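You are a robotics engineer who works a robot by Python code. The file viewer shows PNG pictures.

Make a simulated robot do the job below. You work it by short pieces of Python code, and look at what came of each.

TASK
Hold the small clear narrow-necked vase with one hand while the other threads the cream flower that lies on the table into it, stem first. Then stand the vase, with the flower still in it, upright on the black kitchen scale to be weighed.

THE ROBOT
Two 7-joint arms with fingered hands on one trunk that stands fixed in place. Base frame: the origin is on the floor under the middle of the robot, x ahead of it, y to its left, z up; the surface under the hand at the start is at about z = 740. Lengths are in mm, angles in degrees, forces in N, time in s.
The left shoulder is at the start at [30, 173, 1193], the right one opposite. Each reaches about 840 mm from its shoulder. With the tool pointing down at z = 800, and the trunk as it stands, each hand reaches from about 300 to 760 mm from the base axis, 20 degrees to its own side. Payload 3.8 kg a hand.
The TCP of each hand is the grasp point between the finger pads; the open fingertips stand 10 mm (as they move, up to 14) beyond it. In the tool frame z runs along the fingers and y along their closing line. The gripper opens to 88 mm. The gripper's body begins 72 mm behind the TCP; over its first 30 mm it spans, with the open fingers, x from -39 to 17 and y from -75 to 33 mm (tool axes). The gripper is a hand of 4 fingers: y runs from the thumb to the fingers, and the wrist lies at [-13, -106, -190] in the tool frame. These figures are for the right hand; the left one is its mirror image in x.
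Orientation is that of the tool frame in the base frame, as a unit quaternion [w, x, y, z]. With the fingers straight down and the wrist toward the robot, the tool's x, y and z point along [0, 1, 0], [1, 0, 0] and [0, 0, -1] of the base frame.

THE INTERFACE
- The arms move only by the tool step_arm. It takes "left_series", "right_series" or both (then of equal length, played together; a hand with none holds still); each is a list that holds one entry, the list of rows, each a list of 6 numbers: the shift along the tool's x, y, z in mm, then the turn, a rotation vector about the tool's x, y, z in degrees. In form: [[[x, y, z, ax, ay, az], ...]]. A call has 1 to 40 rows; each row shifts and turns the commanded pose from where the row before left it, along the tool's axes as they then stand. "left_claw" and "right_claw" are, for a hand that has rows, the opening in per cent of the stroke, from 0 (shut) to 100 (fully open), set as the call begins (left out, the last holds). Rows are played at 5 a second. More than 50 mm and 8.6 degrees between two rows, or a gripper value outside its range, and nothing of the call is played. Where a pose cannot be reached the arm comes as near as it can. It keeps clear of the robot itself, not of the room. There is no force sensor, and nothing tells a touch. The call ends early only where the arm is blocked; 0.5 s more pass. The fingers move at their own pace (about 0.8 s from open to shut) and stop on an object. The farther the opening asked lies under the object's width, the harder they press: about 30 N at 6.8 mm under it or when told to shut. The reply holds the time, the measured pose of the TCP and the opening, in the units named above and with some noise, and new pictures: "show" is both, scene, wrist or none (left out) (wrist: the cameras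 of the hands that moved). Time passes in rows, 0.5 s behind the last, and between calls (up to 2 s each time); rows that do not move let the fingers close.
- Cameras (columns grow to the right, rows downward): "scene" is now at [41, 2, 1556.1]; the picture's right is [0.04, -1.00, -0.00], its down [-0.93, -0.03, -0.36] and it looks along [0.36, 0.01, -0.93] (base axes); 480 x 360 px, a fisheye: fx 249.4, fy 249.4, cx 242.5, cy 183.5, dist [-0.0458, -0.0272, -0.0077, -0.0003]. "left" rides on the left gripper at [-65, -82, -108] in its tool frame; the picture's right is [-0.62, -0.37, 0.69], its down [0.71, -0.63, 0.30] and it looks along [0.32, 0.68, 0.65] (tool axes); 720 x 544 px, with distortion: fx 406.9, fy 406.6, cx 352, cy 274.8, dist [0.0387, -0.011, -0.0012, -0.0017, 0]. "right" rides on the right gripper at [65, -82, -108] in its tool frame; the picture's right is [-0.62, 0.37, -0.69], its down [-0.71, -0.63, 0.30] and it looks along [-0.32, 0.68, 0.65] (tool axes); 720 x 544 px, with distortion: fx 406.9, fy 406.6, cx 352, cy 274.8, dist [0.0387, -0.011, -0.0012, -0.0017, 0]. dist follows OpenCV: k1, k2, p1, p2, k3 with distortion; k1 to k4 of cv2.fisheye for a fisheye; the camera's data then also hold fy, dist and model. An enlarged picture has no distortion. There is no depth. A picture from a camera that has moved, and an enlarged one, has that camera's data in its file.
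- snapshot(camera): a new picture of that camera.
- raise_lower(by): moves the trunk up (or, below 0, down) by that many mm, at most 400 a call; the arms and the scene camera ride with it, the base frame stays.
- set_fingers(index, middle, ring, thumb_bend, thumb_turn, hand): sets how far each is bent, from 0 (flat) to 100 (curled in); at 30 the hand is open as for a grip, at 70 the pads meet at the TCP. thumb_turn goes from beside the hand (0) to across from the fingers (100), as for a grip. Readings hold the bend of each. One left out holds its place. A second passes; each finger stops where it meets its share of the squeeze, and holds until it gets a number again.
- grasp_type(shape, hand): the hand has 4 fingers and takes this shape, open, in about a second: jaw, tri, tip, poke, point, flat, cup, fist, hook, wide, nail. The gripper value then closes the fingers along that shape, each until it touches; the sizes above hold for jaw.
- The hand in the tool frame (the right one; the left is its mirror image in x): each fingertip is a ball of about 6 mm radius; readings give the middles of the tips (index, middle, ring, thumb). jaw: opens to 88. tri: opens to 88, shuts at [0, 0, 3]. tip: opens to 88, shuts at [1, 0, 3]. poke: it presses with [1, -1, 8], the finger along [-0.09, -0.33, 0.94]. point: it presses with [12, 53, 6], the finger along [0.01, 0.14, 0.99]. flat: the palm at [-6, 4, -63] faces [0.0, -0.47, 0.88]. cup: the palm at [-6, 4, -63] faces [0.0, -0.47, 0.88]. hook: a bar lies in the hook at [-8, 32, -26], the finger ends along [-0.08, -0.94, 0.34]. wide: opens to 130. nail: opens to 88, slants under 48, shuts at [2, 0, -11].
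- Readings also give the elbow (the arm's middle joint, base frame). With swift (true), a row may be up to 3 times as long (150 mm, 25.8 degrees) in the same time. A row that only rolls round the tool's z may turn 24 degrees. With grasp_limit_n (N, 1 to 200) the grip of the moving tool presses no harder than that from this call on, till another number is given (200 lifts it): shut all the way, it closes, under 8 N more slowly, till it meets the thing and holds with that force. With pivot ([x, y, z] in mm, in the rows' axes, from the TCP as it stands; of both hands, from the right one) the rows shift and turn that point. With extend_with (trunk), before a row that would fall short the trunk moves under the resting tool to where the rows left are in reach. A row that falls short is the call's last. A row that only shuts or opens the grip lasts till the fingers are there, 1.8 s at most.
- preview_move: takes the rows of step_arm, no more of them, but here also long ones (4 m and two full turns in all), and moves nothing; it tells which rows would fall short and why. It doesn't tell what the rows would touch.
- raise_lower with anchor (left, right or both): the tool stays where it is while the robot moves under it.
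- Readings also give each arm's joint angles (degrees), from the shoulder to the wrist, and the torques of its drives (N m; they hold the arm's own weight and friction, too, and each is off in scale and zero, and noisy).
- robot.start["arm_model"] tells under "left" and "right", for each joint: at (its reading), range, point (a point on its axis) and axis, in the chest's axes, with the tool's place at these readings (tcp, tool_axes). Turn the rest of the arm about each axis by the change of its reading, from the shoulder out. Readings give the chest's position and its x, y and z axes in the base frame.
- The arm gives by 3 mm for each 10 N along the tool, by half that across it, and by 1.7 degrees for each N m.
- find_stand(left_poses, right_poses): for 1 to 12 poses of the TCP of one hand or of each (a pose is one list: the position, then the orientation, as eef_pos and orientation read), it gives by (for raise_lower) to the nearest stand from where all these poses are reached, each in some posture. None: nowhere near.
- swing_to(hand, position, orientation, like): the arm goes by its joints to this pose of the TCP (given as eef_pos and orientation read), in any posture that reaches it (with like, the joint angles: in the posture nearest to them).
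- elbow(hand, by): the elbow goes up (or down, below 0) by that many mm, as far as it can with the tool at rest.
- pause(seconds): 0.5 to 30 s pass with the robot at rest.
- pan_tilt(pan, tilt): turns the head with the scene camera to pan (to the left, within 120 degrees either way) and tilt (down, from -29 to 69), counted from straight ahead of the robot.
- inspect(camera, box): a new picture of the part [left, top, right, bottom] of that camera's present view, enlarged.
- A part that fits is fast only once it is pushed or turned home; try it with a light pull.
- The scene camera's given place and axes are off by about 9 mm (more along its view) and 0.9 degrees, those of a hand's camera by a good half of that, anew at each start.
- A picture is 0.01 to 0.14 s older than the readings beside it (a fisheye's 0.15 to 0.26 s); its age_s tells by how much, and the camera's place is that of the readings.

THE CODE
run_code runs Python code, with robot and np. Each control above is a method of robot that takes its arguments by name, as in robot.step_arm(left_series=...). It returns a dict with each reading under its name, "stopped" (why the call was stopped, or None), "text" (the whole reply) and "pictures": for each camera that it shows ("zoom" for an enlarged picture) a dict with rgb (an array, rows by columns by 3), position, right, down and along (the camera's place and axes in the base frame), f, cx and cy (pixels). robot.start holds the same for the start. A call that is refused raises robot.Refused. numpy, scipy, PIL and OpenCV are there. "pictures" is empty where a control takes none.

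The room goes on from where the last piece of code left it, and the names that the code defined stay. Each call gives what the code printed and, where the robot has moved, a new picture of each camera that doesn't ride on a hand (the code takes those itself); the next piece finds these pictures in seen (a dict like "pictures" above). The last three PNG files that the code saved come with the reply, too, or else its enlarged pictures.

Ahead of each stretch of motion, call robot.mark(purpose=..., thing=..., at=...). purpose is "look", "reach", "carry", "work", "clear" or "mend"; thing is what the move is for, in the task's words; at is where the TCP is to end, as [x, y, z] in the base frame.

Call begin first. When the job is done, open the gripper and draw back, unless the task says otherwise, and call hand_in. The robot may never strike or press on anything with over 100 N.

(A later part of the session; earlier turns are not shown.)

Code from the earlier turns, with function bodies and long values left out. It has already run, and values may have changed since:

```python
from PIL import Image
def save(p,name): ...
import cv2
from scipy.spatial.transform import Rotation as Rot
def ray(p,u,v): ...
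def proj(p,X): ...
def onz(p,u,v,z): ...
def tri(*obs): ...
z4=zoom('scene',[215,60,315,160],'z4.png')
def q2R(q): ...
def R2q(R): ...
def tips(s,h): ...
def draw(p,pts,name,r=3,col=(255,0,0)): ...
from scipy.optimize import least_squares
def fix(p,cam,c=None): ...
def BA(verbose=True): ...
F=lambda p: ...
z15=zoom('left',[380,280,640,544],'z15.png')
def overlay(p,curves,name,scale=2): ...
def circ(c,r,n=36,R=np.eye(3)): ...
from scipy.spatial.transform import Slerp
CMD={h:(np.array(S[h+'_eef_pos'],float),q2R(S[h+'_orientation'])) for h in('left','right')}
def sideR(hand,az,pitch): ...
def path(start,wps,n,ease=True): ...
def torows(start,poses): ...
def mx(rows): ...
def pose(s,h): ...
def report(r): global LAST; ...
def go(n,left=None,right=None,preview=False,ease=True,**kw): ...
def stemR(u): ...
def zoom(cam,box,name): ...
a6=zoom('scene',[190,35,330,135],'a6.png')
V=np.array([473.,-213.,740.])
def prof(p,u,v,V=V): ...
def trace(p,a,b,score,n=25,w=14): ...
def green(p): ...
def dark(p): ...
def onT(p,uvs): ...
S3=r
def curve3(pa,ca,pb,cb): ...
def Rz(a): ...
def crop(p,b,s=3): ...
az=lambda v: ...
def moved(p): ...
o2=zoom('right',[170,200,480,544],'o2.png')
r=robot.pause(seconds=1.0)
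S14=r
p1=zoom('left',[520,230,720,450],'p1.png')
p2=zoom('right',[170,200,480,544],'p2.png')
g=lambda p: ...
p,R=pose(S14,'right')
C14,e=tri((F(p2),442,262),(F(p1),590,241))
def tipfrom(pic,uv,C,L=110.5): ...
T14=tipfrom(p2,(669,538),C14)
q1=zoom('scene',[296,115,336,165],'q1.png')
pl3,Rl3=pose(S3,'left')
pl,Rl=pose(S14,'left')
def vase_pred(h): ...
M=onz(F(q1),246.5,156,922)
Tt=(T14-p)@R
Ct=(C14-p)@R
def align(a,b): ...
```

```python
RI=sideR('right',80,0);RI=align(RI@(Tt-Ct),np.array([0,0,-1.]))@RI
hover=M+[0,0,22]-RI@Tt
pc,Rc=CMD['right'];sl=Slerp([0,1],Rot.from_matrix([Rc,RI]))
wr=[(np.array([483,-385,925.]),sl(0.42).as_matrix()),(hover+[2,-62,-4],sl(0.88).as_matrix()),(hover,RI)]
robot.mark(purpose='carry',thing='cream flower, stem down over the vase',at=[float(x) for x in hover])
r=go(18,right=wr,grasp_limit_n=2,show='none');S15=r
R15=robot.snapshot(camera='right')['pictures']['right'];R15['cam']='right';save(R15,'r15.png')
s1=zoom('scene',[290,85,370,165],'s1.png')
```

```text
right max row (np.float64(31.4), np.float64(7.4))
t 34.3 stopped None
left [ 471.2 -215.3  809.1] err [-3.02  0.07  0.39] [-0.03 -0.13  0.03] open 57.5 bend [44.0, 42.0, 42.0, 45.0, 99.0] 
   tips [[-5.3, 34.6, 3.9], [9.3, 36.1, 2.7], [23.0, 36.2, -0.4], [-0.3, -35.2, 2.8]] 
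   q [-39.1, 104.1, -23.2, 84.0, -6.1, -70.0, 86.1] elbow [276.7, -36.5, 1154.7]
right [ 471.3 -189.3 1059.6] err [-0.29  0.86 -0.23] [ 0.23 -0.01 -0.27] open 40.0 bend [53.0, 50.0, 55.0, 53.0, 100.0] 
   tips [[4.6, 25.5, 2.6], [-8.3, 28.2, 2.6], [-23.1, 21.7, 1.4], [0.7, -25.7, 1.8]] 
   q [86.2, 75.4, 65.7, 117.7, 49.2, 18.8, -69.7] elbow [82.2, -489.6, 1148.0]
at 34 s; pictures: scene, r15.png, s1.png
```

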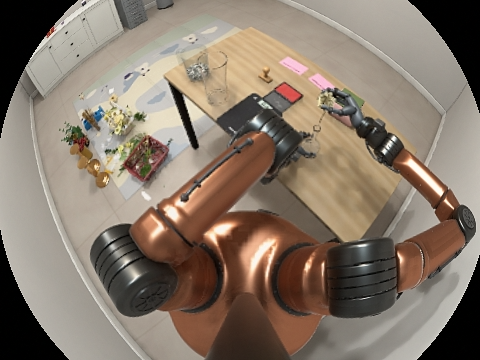

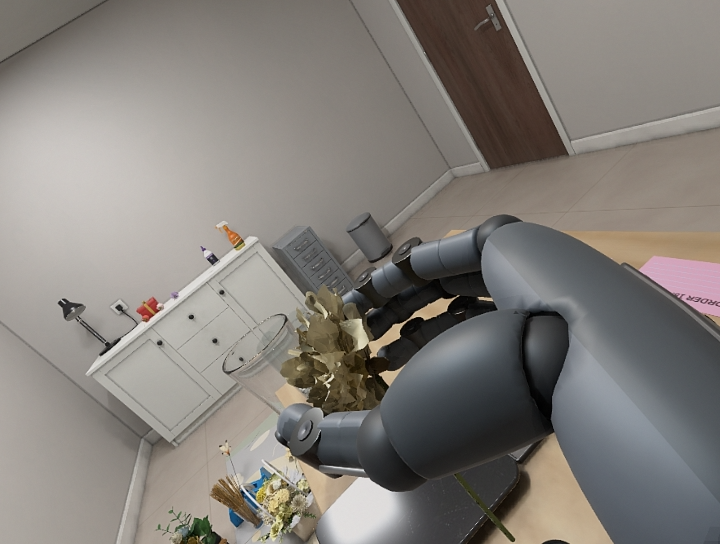

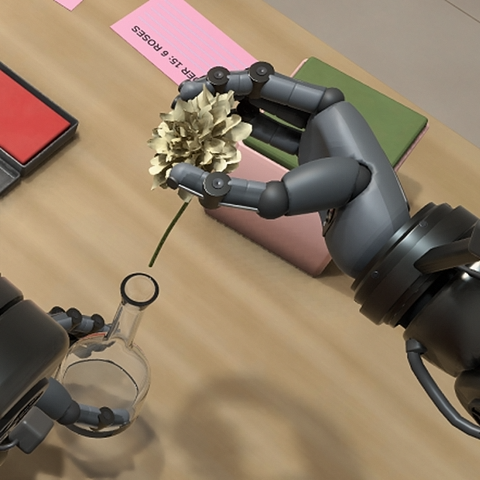

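```python
t1=zoom('scene',[304,106,334,140],'t1.png');t2=zoom('right',[440,455,590,544],'t2.png');t3=zoom('left',[400,0,680,210],'t3.png')
print(proj(F(t1),[M,M+[0,0,22]]),proj(F(t2),[M,M+[0,0,22]]))
```

```text
[[219.13 288.42]
 [234.81 256.49]] [[535.43 607.84]
 [429.99 478.08]]
at 34 s; pictures: t1.png, t2.png, t3.png
```

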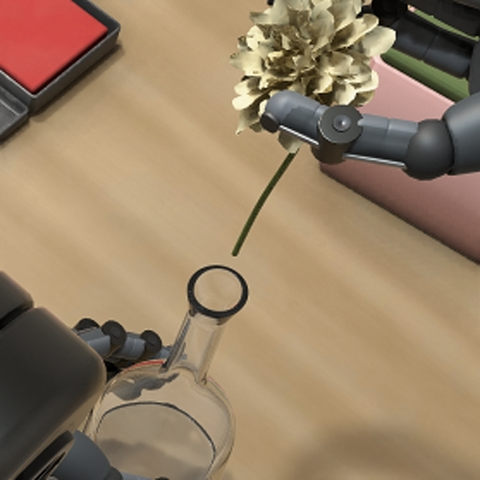

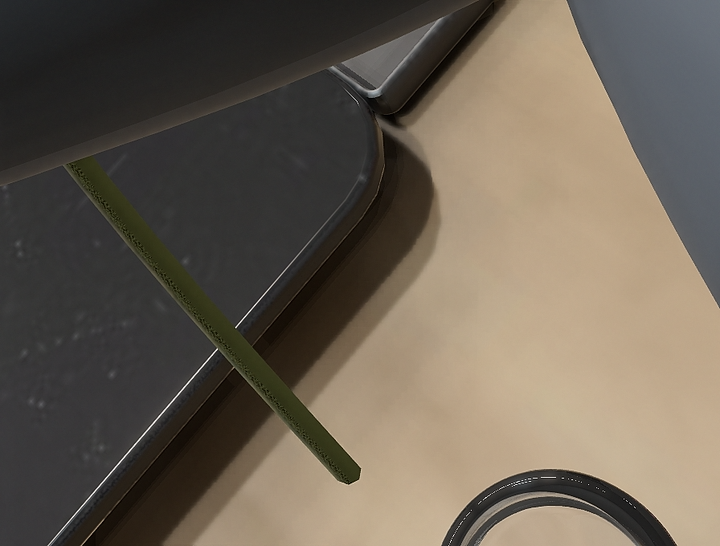

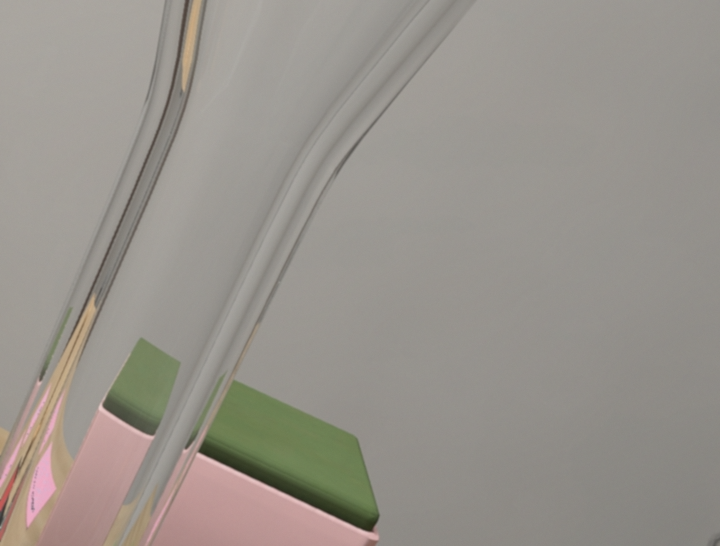

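```python
T15,e=tri((F(t1),235,255),(F(t2),350,474));print('tip',T15,e)
arc=[(442,545),(456,517),(478,492),(505,476),(540,469),(580,474),(620,491),(653,517),(677,545)]
rim1=[(188,292),(218,265),(249,292),(218,319),(196,273),(240,273),(240,311),(196,311)]
def resm(x):
    out=[]
    for pic,pts in((t2,arc),(t1,rim1)):
        for uv in pts: out.append(np.linalg.norm((onz(F(pic),*uv,x[2])-x[:3])[:2])-x[3])
    return np.array(out+[(x[2]-921.5)*0.2])
s=least_squares(resm,np.r_[M,12.2]);M15=s.x[:3];print('mouth',s.x,s.fun.round(1))
print('tip-mouth',T15-M15)
sc15=curve3(t2,[(80,160),(150,252),(220,335),(285,405),(350,474)],t1,[(292,153),(277,178),(262,201),(249,223),(241,240),(235,255),(232,263)]);print(sc15)
p,R=pose(S15,'right');print('tip in tool',(T15-p)@R,'len to old calyx',np.linalg.norm(T15-(p+R@Ct)))
# neck as the left camera sees it
for a,b in [((146,103),(345,163)),((70,290),(255,335)),((15,445),(175,490))]:
    da,db=ray(F(t3),*a)[1],ray(F(t3),*b)[1];o=F(t3)['position'];d=da+db;d/=np.linalg.norm(d)
    t=((M15-o)[:2]@d[:2])/(d[:2]@d[:2]);print('neck',o+t*d,'r',t*np.linalg.norm(da-db)/2)
print('left tcp',pose(S15,'left')[0], 'vase axis pred',vase_pred(38))
```

```text
tip [ 466.78 -203.14  953.05] [0.7, 0.7]
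mouth [ 472.77 -206.99  918.16   12.84] [-0.4 -0.1  0.2  0.3  0.3  0.1 -0.  -0.1 -0.1 -0.4  0.2 -0.3  0.4 -0.6
  0.6 -0.6  0.9 -0.7]
tip-mouth [-5.99  3.84 34.89]
[[ 465.1  -204.26 1002.16    0.01]
 [ 465.59 -203.3   989.27    0.02]
 [ 466.2  -202.82  976.59    0.01]
 [ 466.69 -202.94  965.34    0.02]
 [ 466.85 -203.43  954.32    0.02]]
tip in tool [-106.87   -6.32  -10.21] len to old calyx 101.28008383551918
neck [ 473.22 -206.35  905.23] r 8.716548120605346
neck [ 472.95 -206.74  889.74] r 8.694587051005772
neck [ 472.43 -207.46  874.12] r 8.259067236053589
left tcp [ 471.2 -215.3  809.1] vase axis pred [ 471.55 -212.24  809.1 ]
at 34 s; pictures: none, as the robot has not moved
```

```python
print(t1['age_s'],t2['age_s'],t1['position'],q1['position'],proj(F(t1),tips(S15,'right')))
t4=zoom('scene',[304,86,350,140],'t4.png');print(t4['age_s'],proj(F(t4),tips(S15,'right')));overlay(t4,[tips(S15,'right'),tips(S15,'left')],'t4o.png',2)
rr=robot.snapshot(camera='scene');print(rr['text'],rr['pictures']['scene']['age_s'])
```

```text
0.234 0.029 [  41.2    1.9 1557. ] [  41.1    1.9 1557. ] [[287.72 -18.17]
 [278.25   2.01]
 [268.56  46.58]
 [271.85 114.02]]
0.234 [[202.62  84.13]
 [193.31 103.96]
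 [183.78 147.78]
 [187.02 214.08]]
taken 0.234
at 34 s; pictures: t4.png, t4o.png
```

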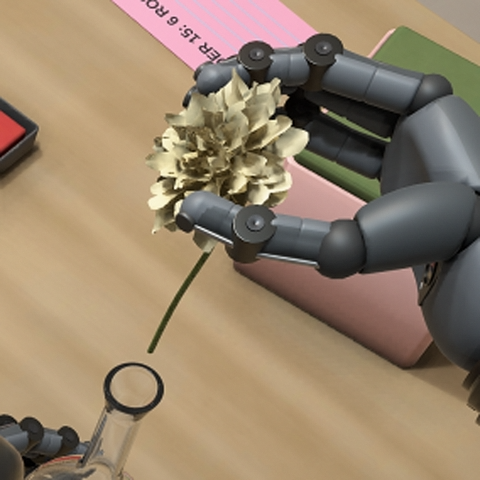

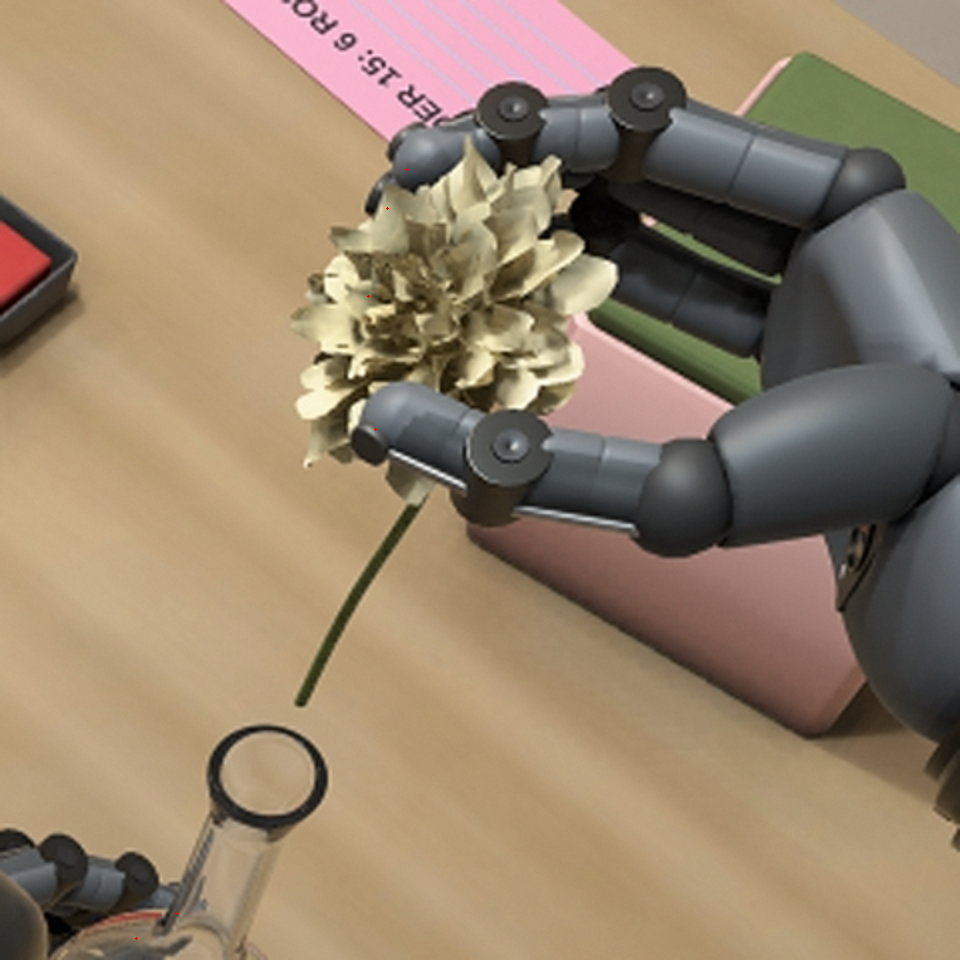

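```python
T15,e=tri((F(t1),227,259.5),(F(t2),350,474));print('tip',T15,e,(T15-p)@R)
M15=np.array([473.,-206.3,920.5])
delta=M15+[0,0,7]-T15;print(delta)
pc,Rc=CMD['right']
robot.mark(purpose='work',thing='thread the flower stem into the vase',at=[float(x) for x in pc+delta-[0,0,70]])
r=go(4,right=[(pc+delta,Rc)],show='none');S16=r
u1=zoom('scene',[304,106,334,140],'u1.png');u2=zoom('right',[440,455,590,544],'u2.png')
p,R=pose(S16,'right');print(proj(F(u1),tips(S16,'right')))
```

```text
tip [ 468.54 -201.4   948.55] [1.3, 1.3] [-111.34   -5.08   -8.01]
[  4.46  -4.9  -21.05]
right max row (np.float64(6.7), np.float64(0.0))
t 35.6 stopped None
left [ 471.2 -215.3  809.2] err [-3.02  0.07  0.49] [-0.03 -0.13  0.03] open 56.9 bend [44.0, 43.0, 42.0, 45.0, 99.0] 
   tips [[-5.3, 34.6, 3.9], [9.3, 36.1, 2.7], [23.0, 36.2, -0.4], [-0.2, -35.5, 3.2]] 
   q [-39.1, 104.1, -23.2, 84.0, -6.1, -70.0, 86.1] elbow [276.7, -36.5, 1154.7]
right [ 475.9 -195.4 1038.3] err [-0.15 -0.34 -0.49] [ 0.09 -0.23 -0.15] open 40.0 bend [53.0, 50.0, 55.0, 53.0, 100.0] 
   tips [[4.6, 25.5, 2.6], [-8.3, 28.2, 2.6], [-23.1, 21.7, 1.4], [0.7, -25.7, 1.8]] 
   q [84.9, 76.6, 62.8, 114.2, 47.3, 21.5, -69.7] elbow [88.7, -486.2, 1142.6]
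[[284.57  16.21]
 [275.55  34.88]
 [266.33  77.32]
 [269.35 144.89]]
at 36 s; pictures: scene, u1.png, u2.png
```

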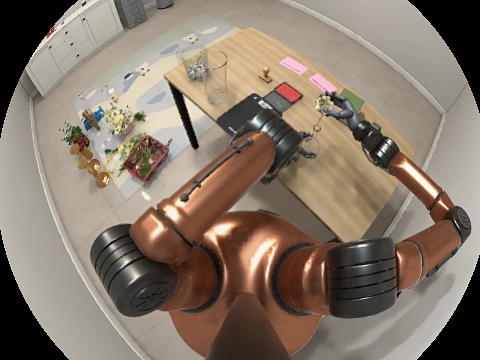

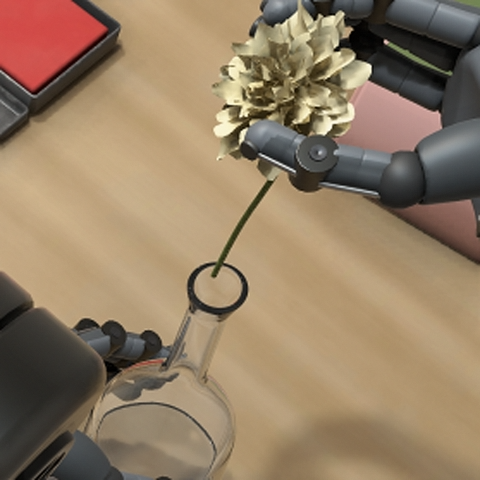

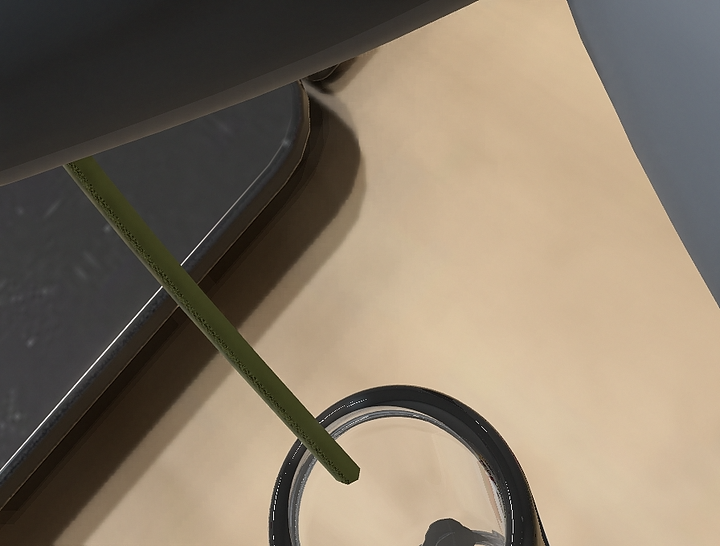

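```python
T16,e=tri((F(u1),213,276),(F(u2),350,474));print('tip',T16,e,(T16-p)@R)
arc=[(269,545),(273,492),(295,444),(335,403),(398,384),(460,399),(508,445),(533,500),(537,545)]
rim1=[(188,289),(218,261),(249,289),(218,316),(196,270),(240,270),(240,308),(196,308)]
def resm(x):
    out=[]
    for pic,pts in((u2,arc),(u1,rim1)):
        for uv in pts: out.append(np.linalg.norm((onz(F(pic),*uv,x[2])-x[:3])[:2])-x[3])
    return np.array(out+[(x[2]-921.5)*0.1])
s=least_squares(resm,np.r_[M,12.2]);M16=s.x[:3];print('mouth',s.x,s.fun.round(1));print('tip-mouth',T16-M16)
sc16=curve3(u2,[(80,160),(150,252),(220,335),(285,405),(350,474)],u1,[(271,179),(256,202),(241,225),(229,245),(220,261),(213,276),(209,284)]);print(sc16)
print('calyx',p+R@Ct,'tips',tips(S16,'right'))
u3=zoom('right',[265,275,425,435],'u3.png')
```

```text
tip [ 477.95 -204.23  921.72] [0.1, 0.1] [-116.86   -1.66   -3.52]
mouth [ 474.44 -206.95  918.3    12.85] [-0.5 -0.2 -0.1  0.4  0.6  0.5 -0.1 -0.4 -0.7 -0.5  0.4 -0.2  0.7 -0.9
  0.4 -0.3  1.  -0.3]
tip-mouth [3.5  2.72 3.42]
[[ 475.12 -205.72  974.01    0.  ]
 [ 475.72 -204.71  960.32    0.01]
 [ 476.47 -204.17  946.81    0.04]
 [ 477.43 -203.99  934.19    0.05]
 [ 477.95 -204.27  921.91    0.  ]]
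calyx [ 476.   -211.4  1032.94] tips [[ 501.27 -197.09 1043.93]
 [ 504.4  -198.19 1031.17]
 [ 498.34 -198.95 1016.16]
 [ 450.92 -189.09 1037.77]]
at 36 s; pictures: u3.png
```

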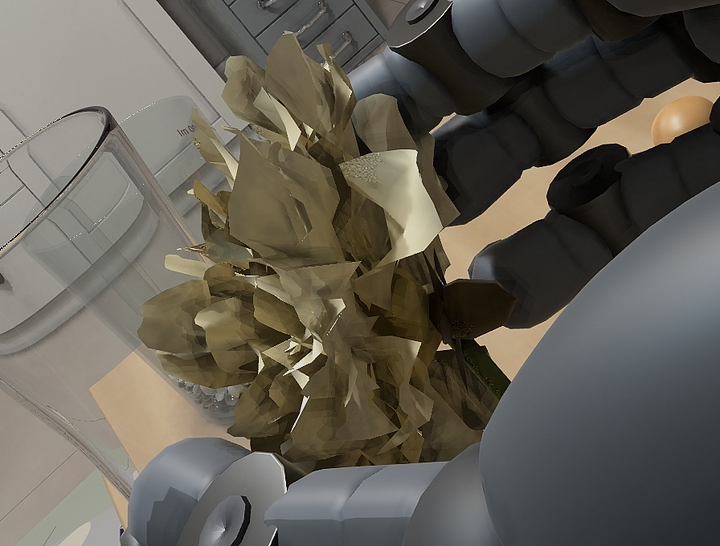

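```python
pc,Rc=CMD['right']
r=go(11,right=[(pc+[-3.2,-2.6,-8],Rc),(pc+[-3.6,-3.1,-74],Rc)],show='none');S17=r
v1=zoom('scene',[296,106,346,160],'v1.png');v2=zoom('right',[260,260,600,544],'v2.png');v3=zoom('left',[330,0,700,330],'v3.png')
```

```text
right max row (np.float64(8.6), np.float64(0.0))
t 38.2 stopped None
left [ 471.2 -215.3  809.1] err [-3.02  0.07  0.39] [-0.03 -0.13  0.03] open 57.1 bend [45.0, 42.0, 42.0, 45.0, 100.0] 
   tips [[-5.3, 34.6, 3.9], [9.3, 36.1, 2.7], [23.0, 36.2, -0.4], [-0.2, -34.5, 2.2]] 
   q [-39.1, 104.1, -23.2, 84.0, -6.1, -70.0, 86.1] elbow [276.7, -36.5, 1154.7]
right [ 472.1 -198.3  964.2] err [-0.35 -0.14 -0.59] [ 0.09 -0.23 -0.15] open 40.0 bend [53.0, 50.0, 55.0, 53.0, 100.0] 
   tips [[4.6, 25.5, 2.6], [-8.3, 28.2, 2.6], [-23.1, 21.7, 1.4], [0.7, -25.7, 1.8]] 
   q [83.4, 83.6, 55.2, 105.6, 42.0, 27.8, -72.0] elbow [95.4, -475.0, 1102.3]
at 38 s; pictures: scene, v1.png, v2.png, v3.png
```

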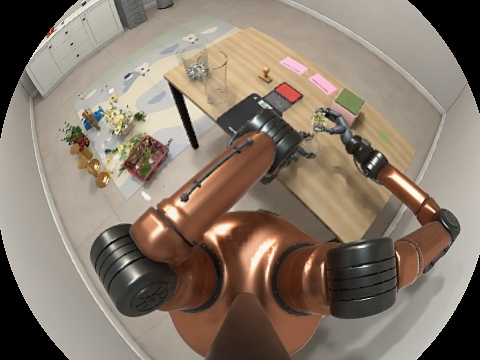

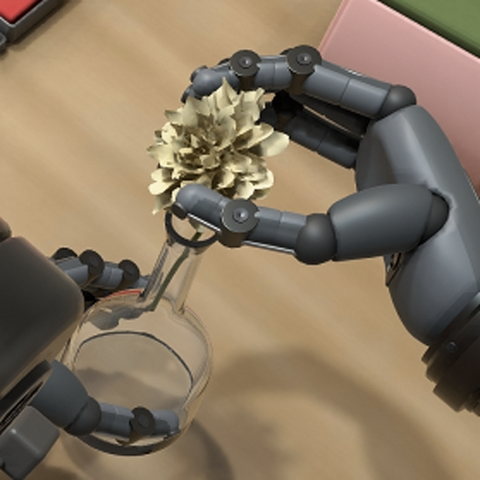

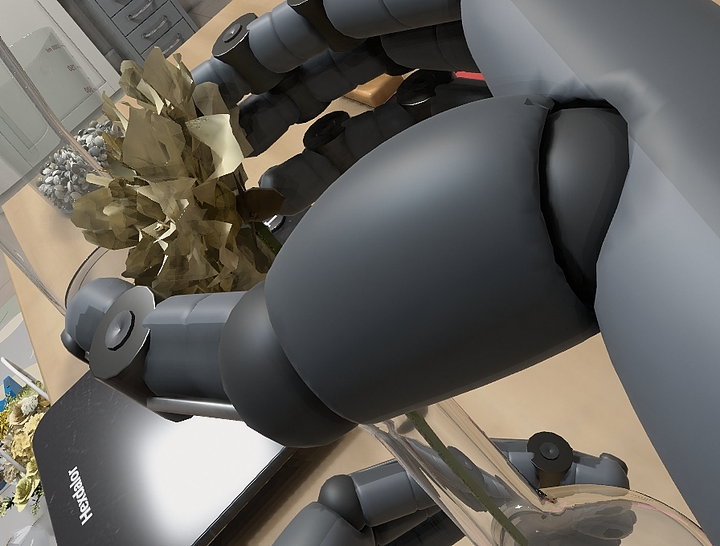

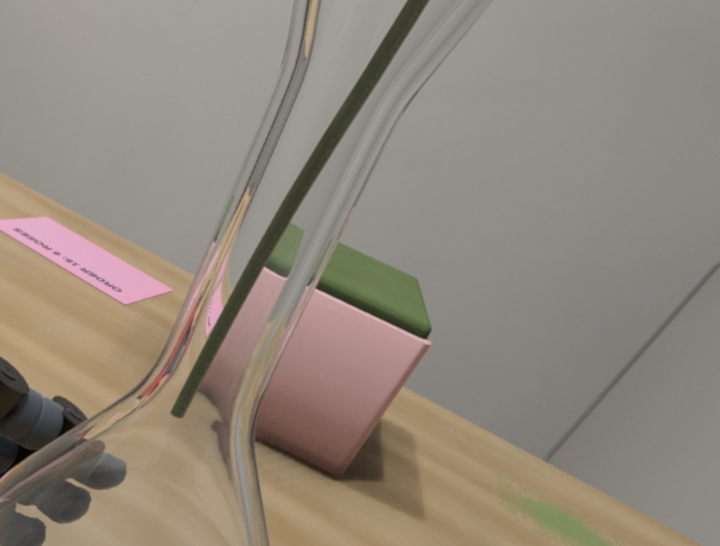

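```python
pc,Rc=CMD['right']
robot.mark(purpose='clear',thing='let go of the cream flower',at=[float(x) for x in pc-Rc[:,2]*90])
r=go(4,right=[(pc+[0,0,-2],Rc)],right_claw=100,show='none');S18=r
w1=zoom('scene',[296,106,346,160],'w1.png');w2=zoom('right',[240,230,600,544],'w2.png');w3=zoom('left',[330,0,700,330],'w3.png')
```

```text
right max row (np.float64(0.6), np.float64(0.0))
t 40.4 stopped None
left [ 471.2 -215.3  809.1] err [-3.02  0.07  0.39] [-0.03 -0.13  0.03] open 56.6 bend [45.0, 43.0, 42.0, 46.0, 100.0] 
   tips [[-5.3, 34.6, 3.9], [9.3, 36.1, 2.7], [23.0, 36.2, -0.4], [-0.8, -34.9, 1.1]] 
   q [-39.1, 104.1, -23.2, 84.0, -6.1, -70.0, 86.1] elbow [276.7, -36.5, 1154.7]
right [ 471.5 -196.9  963.1] err [-0.95  1.26  0.31] [ 0.09 -0.23 -0.15] open 86.7 bend [31.0, 30.0, 30.0, 33.0, 98.0] 
   tips [[4.6, 48.3, 3.0], [-8.5, 49.7, 3.4], [-22.6, 50.2, 0.5], [0.6, -50.4, 0.8]] 
   q [83.4, 83.9, 55.0, 105.3, 41.9, 28.0, -72.1] elbow [96.9, -472.3, 1100.1]
at 40 s; pictures: scene, w1.png, w2.png, w3.png
```

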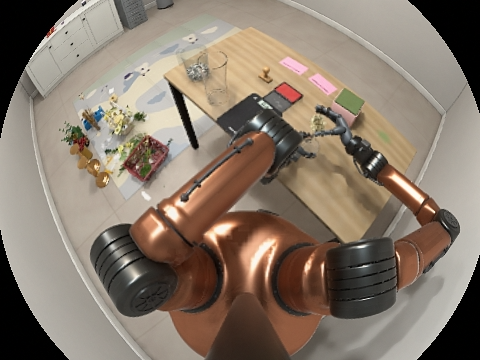

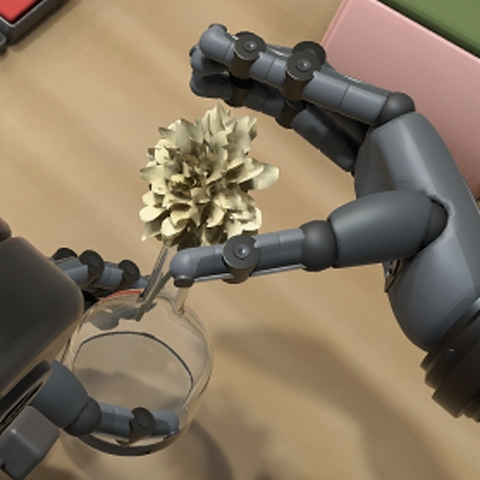

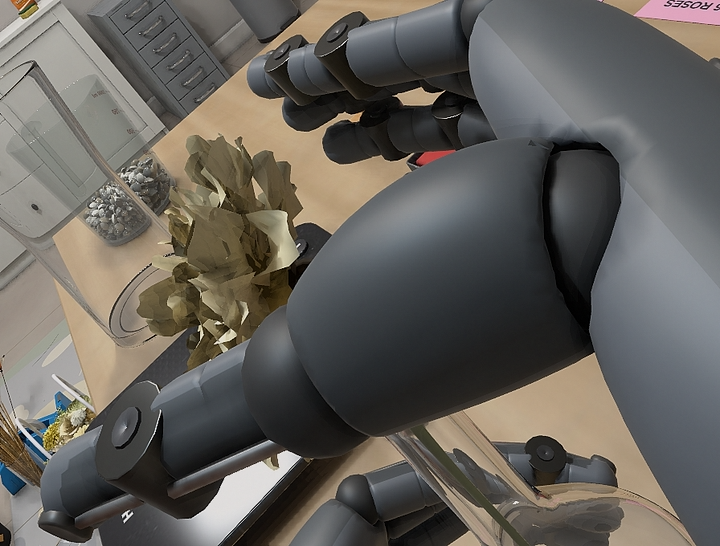

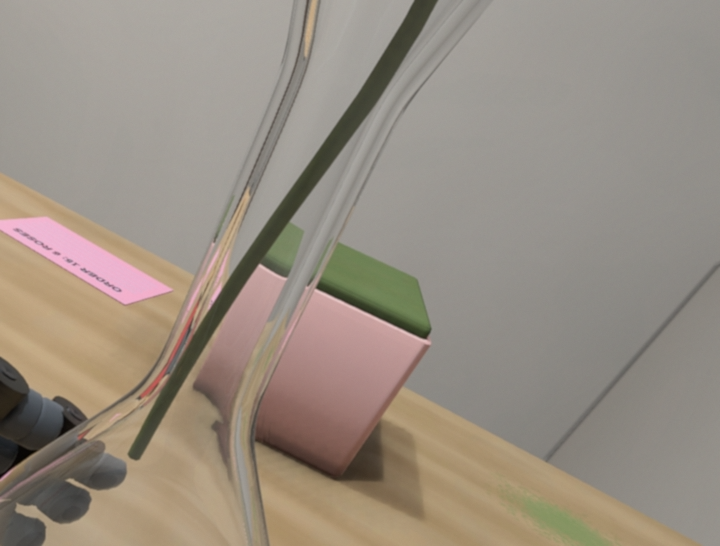

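```python
cs=np.array([onz(F(z15),180,42,761),onz(F(z4),306,282,761),onz(F(z4),147,424,761),onz(F(z15),122,500,761)]);print(cs,cs.mean(0),'tall',onz(F(a6),101,312,748),onz(F(a6),81,181,950))
pl,Rl=pose(S18,'left')
ax=np.array([0.008,0.04,1.]);ax/=np.linalg.norm(ax)
base=np.array([471.8,-212.3,770.8]);bt=Rl.T@(base-pl);at=Rl.T@ax
RP=Rz(29)@align(ax,np.array([0,0,1.]))@Rl
SC=np.array([616.,3.,761.])
place=SC-RP@bt;print(place,bt)
pcl,Rcl=CMD['left'];sl=Slerp([0,1],Rot.from_matrix([Rcl,RP]))
wl=[(pcl+[22,42,24],sl(0.2).as_matrix()),(place+[-14,-22,32],sl(0.92).as_matrix()),(place+[1,0,6],RP)]
pcr,Rcr=CMD['right']
wr=[(pcr-Rcr[:,2]*60+[0,0,5],Rcr),(pcr-Rcr[:,2]*150+[0,0,30],Rcr)]
pl_=path(CMD['left'],wl,18);pr_=path(CMD['right'],wr,9)
rowsL=[[0]*6]*4+torows(CMD['left'],pl_);rowsR=torows(CMD['right'],pr_)+[[0]*6]*13
print(mx(rowsL),mx(rowsR));pv=robot.preview_move(left_series=[rowsL],right_series=[rowsR]);print(pv['text'])
print(np.array([a+b@bt for a,b in pl_]).T.round())
```

```text
[[ 754.21  -15.25  761.  ]
 [ 641.98 -128.1   761.  ]
 [ 487.06   16.96  761.  ]
 [ 607.45  128.72  761.  ]] [622.67   0.58 761.  ] tall [735.61 143.46 748.  ] [749.62 144.96 950.  ]
[617.4   -1.4  799.14] [37.    0.83 10.33]
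(np.float64(20.9), np.float64(2.2)) (np.float64(21.9), np.float64(0.0))
every row is in reach
left fingertips at the last pose, as now bent (base frame): [[647.0, 14.0, 809.0], [646.0, 20.0, 796.0], [643.0, 27.0, 785.0], [589.0, -23.0, 804.0]]
right fingertips at the last pose, as now bent (base frame): [[494.0, -350.0, 1007.0], [496.0, -352.0, 993.0], [496.0, -355.0, 979.0], [397.0, -335.0, 998.0]]
[[ 478.  482.  487.  493.  501.  510.  521.  532.  545.  557.  569.  580.
   590.  598.  604.  610.  614.  617.]
 [-205. -197. -187. -175. -162. -148. -132. -115.  -98.  -81.  -65.  -50.
   -37.  -25.  -16.   -8.   -2.    3.]
 [ 775.  782.  789.  794.  794.  794.  794.  794.  794.  794.  794.  794.
   793.  793.  792.  784.  775.  767.]]
at 40 s; pictures: scene
```

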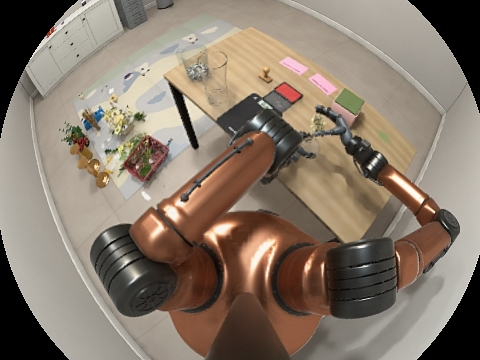

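```python
robot.mark(purpose='carry',thing='vase with the flower to the kitchen scale (the right hand draws back)',at=[float(x) for x in place])
r=robot.step_arm(left_series=[rowsL],right_series=[rowsR]);CMD['left']=pl_[-1];CMD['right']=pr_[-1];report(r);S19=r
L19=robot.snapshot(camera='left')['pictures']['left'];R19=robot.snapshot(camera='right')['pictures']['right'];L19['cam']='left';R19['cam']='right'
save(L19,'l19.png');save(R19,'r19.png');x1=zoom('scene',[205,60,305,160],'x1.png')
```

```text
t 45.3 stopped None
left [618.5   0.3 804.7] err [ 0.1   1.7  -0.44] [-0.25 -0.22  0.02] open 56.0 bend [45.0, 43.0, 42.0, 46.0, 100.0] 
   tips [[-5.3, 34.6, 3.9], [9.9, 36.4, 2.5], [23.0, 36.2, -0.4], [1.0, -35.4, 1.7]] 
   q [-20.8, 100.2, -32.1, 79.0, 4.0, -63.7, 89.1] elbow [328.5, 56.5, 1143.8]
right [ 448.  -344.6 1001.8] err [1.71 1.12 2.5 ] [ 0.09 -0.23 -0.15] open 86.7 bend [31.0, 30.0, 30.0, 33.0, 98.0] 
   tips [[4.6, 48.3, 3.0], [-8.5, 49.7, 3.4], [-22.6, 50.2, 0.5], [0.6, -50.4, 0.8]] 
   q [86.4, 68.4, 49.5, 91.6, 38.8, 52.6, -55.9] elbow [76.0, -492.9, 1180.6]
at 45 s; pictures: scene, l19.png, r19.png, x1.png
```

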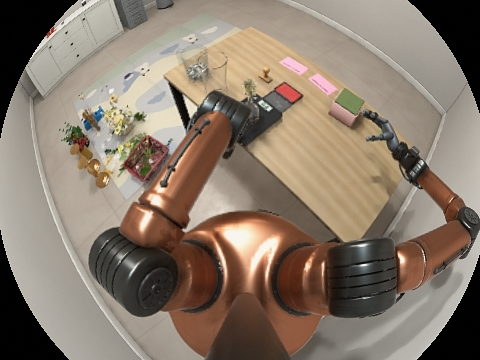

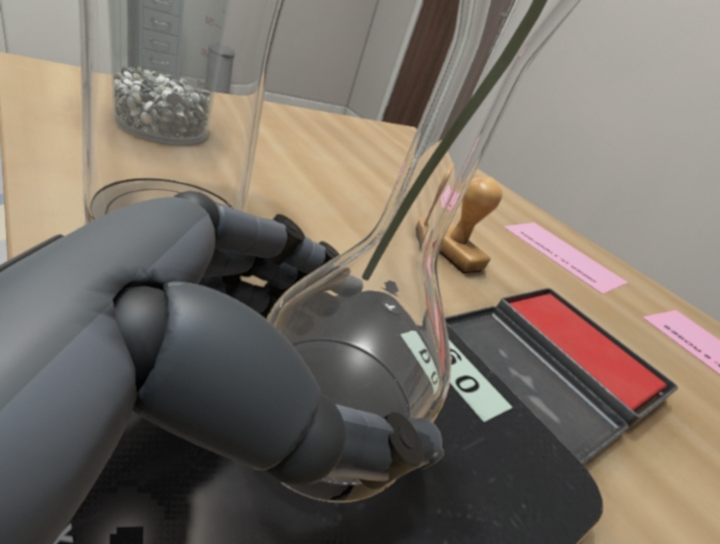

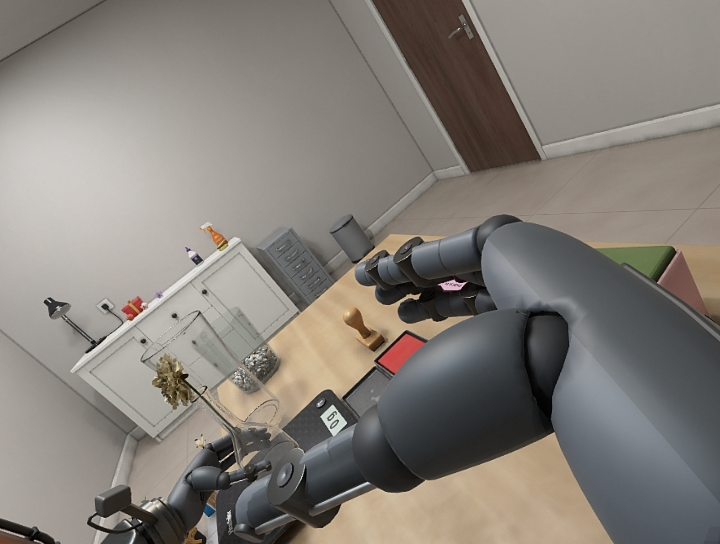

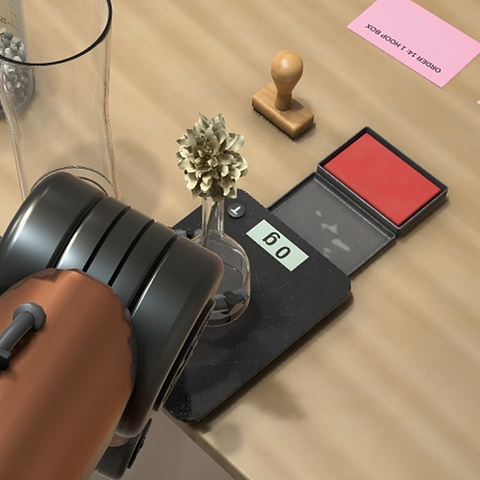

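```python
pcl,Rcl=CMD['left']
r=go(4,left=[(pcl+[0,0,-6.2],Rcl)],show='none');S20=r
y1=zoom('left',[240,200,620,520],'y1.png');y2=zoom('right',[135,330,375,520],'y2.png')
```

```text
left max row (np.float64(1.9), np.float64(0.0))
t 46.3 stopped None
left [616.8  -2.  799.5] err [-1.6  -0.6   0.56] [-0.23 -0.05  0.12] open 55.8 bend [45.0, 43.0, 42.0, 46.0, 99.0] 
   tips [[-5.3, 34.6, 3.9], [9.9, 36.4, 2.5], [23.0, 36.2, -0.4], [0.3, -35.7, 1.9]] 
   q [-20.5, 101.0, -32.0, 78.1, 4.3, -63.5, 88.8] elbow [328.8, 55.8, 1137.8]
right [ 448.  -344.8 1001.8] err [1.71 0.92 2.5 ] [ 0.09 -0.23 -0.15] open 86.7 bend [31.0, 30.0, 30.0, 33.0, 98.0] 
   tips [[4.6, 48.3, 3.0], [-8.5, 49.7, 3.4], [-22.6, 50.2, 0.5], [0.6, -50.4, 0.8]] 
   q [86.4, 68.3, 49.5, 91.6, 38.8, 52.6, -55.9] elbow [76.0, -492.9, 1180.6]
at 46 s; pictures: scene, y1.png, y2.png
```

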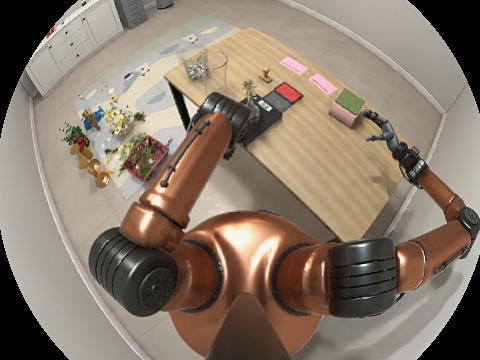

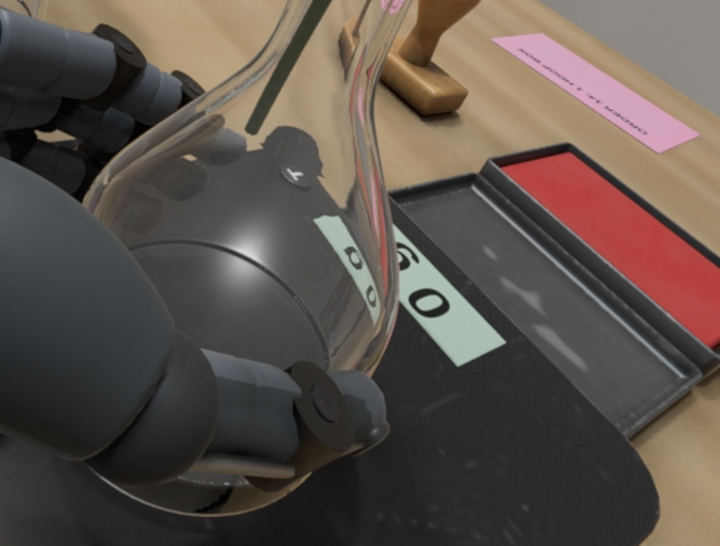

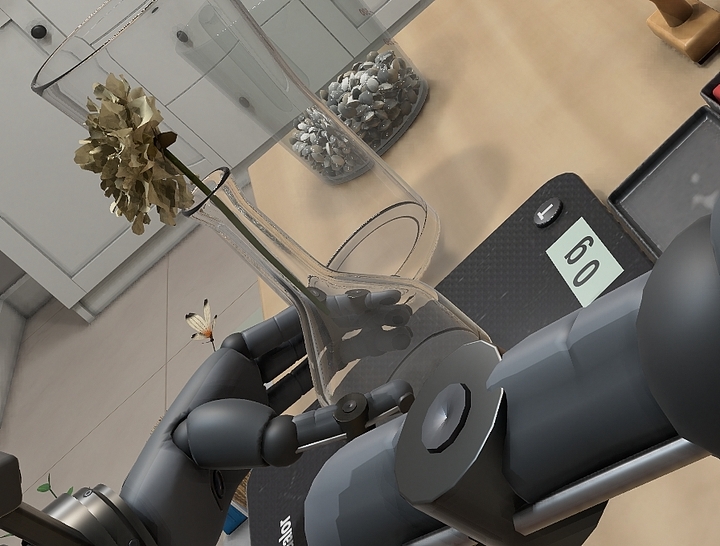

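```python
pcl,Rcl=CMD['left']
r=go(2,left=[(pcl+[0,0,-2.0],Rcl)],show='none');S21=r
y1=zoom('left',[240,200,620,520],'y1.png')
```

```text
left max row (np.float64(1.0), np.float64(0.0))
t 47.2 stopped None
left [617.2  -1.7 797.6] err [-1.2  -0.3   0.66] [-0.25 -0.22  0.02] open 55.7 bend [45.0, 43.0, 42.0, 46.0, 99.0] 
   tips [[-5.3, 34.6, 3.9], [9.9, 36.4, 2.5], [23.0, 36.2, -0.4], [0.3, -35.7, 1.9]] 
   q [-20.3, 101.4, -31.9, 77.5, 4.4, -63.4, 88.6] elbow [325.2, 56.2, 1136.7]
right [ 447.9 -344.8 1001.9] err [1.61 0.92 2.6 ] [ 0.09 -0.23 -0.15] open 86.7 bend [31.0, 30.0, 30.0, 33.0, 98.0] 
   tips [[4.6, 48.3, 3.0], [-8.5, 49.7, 3.4], [-22.6, 50.2, 0.5], [0.6, -50.4, 0.8]] 
   q [86.4, 68.3, 49.5, 91.6, 38.8, 52.6, -55.9] elbow [76.0, -492.9, 1180.6]
at 47 s; pictures: scene, y1.png
```

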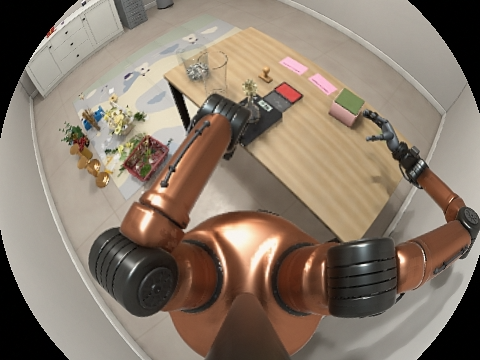

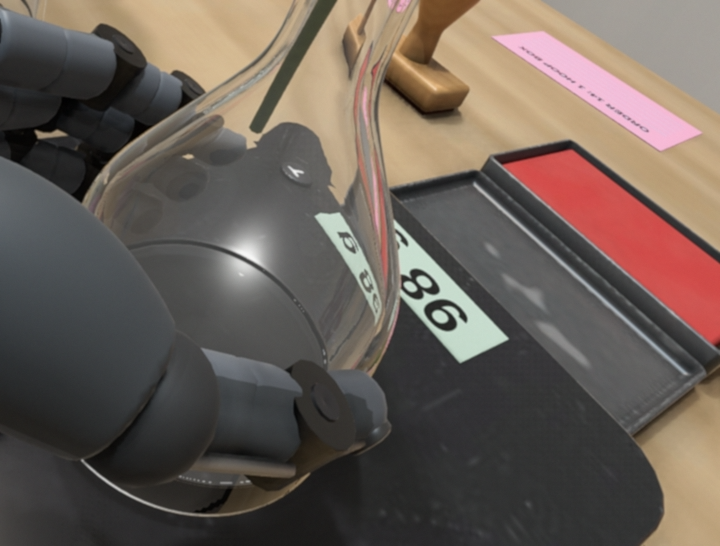

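```python
pcl,Rcl=CMD['left']
end=pcl-Rcl[:,2]*150+[0,0,45]
ps=path(CMD['left'],[(pcl-Rcl[:,2]*60+[0,0,2],Rcl),(end,Rcl)],10)
rows=[[0]*6]*4+torows(CMD['left'],ps)
print(robot.preview_move(left_series=[rows])['text'])
robot.mark(purpose='clear',thing='let go of the vase on the scale',at=[float(x) for x in end])
r=robot.step_arm(left_series=[rows],left_claw=100);CMD['left']=ps[-1];report(r);S22=r
L22=robot.snapshot(camera='left')['pictures']['left'];save(L22,'l22.png')
y2=zoom('right',[135,330,375,520],'y2.png');y3=zoom('scene',[205,60,305,160],'y3.png')
```

```text
every row is in reach
left fingertips at the last pose, as now bent (base frame): [[567.0, 128.0, 903.0], [566.0, 133.0, 889.0], [562.0, 140.0, 878.0], [509.0, 90.0, 898.0]]
t 51.2 stopped None
left [535.4 112.9 899.8] err [-2.64  1.01  1.22] [-0.23 -0.05  0.12] open 87.6 bend [30.0, 30.0, 30.0, 29.0, 97.0] 
   tips [[-5.6, 48.6, 2.0], [10.3, 50.0, 4.8], [24.3, 50.2, 0.0], [0.5, -51.2, 1.5]] 
   q [-21.2, 83.4, -41.1, 114.9, -8.8, -85.8, 96.1] elbow [341.0, 90.7, 1233.9]
right [ 447.9 -344.8 1001.6] err [1.61 0.92 2.3 ] [ 0.09 -0.23 -0.15] open 86.7 bend [31.0, 30.0, 30.0, 33.0, 98.0] 
   tips [[4.6, 48.3, 3.0], [-8.5, 49.7, 3.4], [-22.6, 50.2, 0.5], [0.6, -50.4, 0.8]] 
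   q [86.4, 68.3, 49.5, 91.6, 38.8, 52.6, -55.8] elbow [76.5, -494.9, 1180.2]
at 51 s; pictures: scene, l22.png, y2.png, y3.png
```

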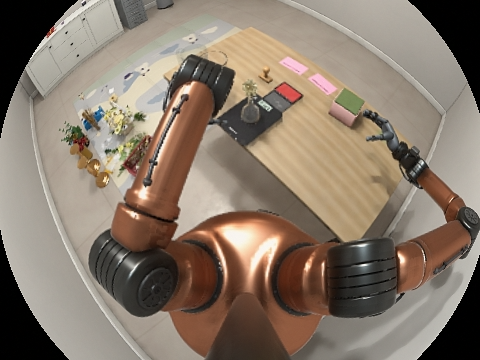

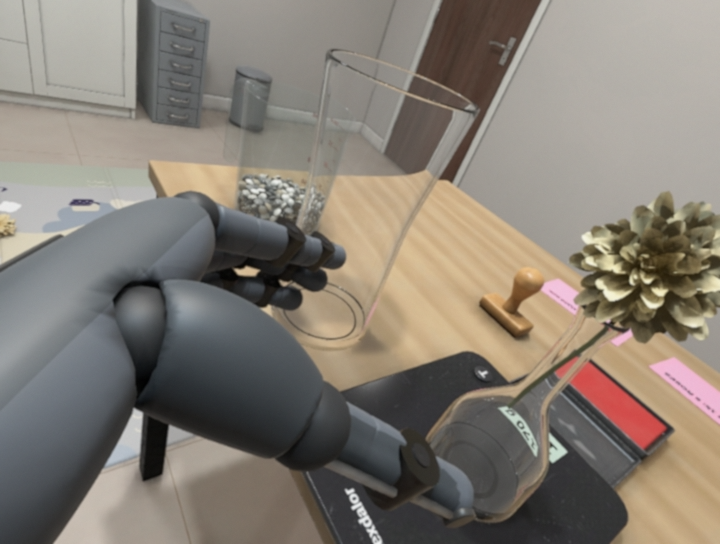

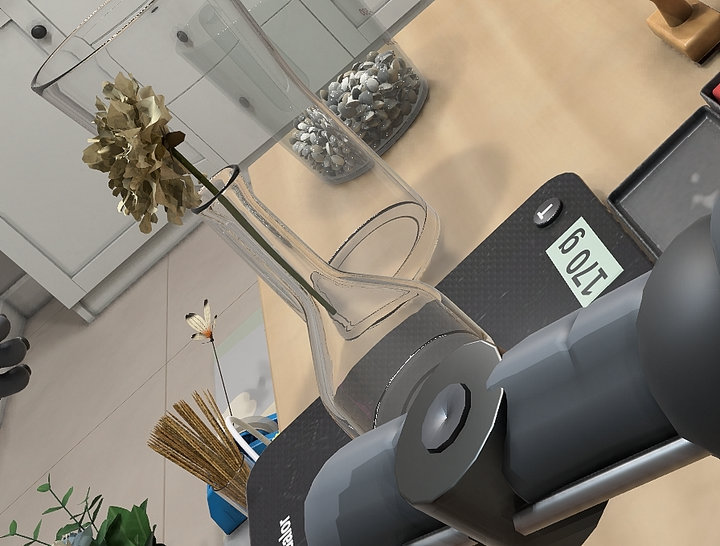

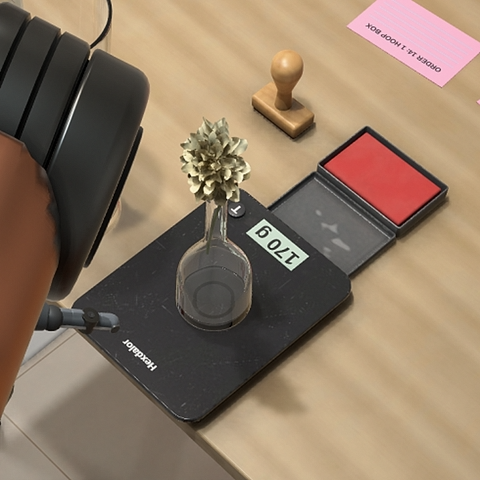

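Request:
hand_in()

```text
Handed in.
```

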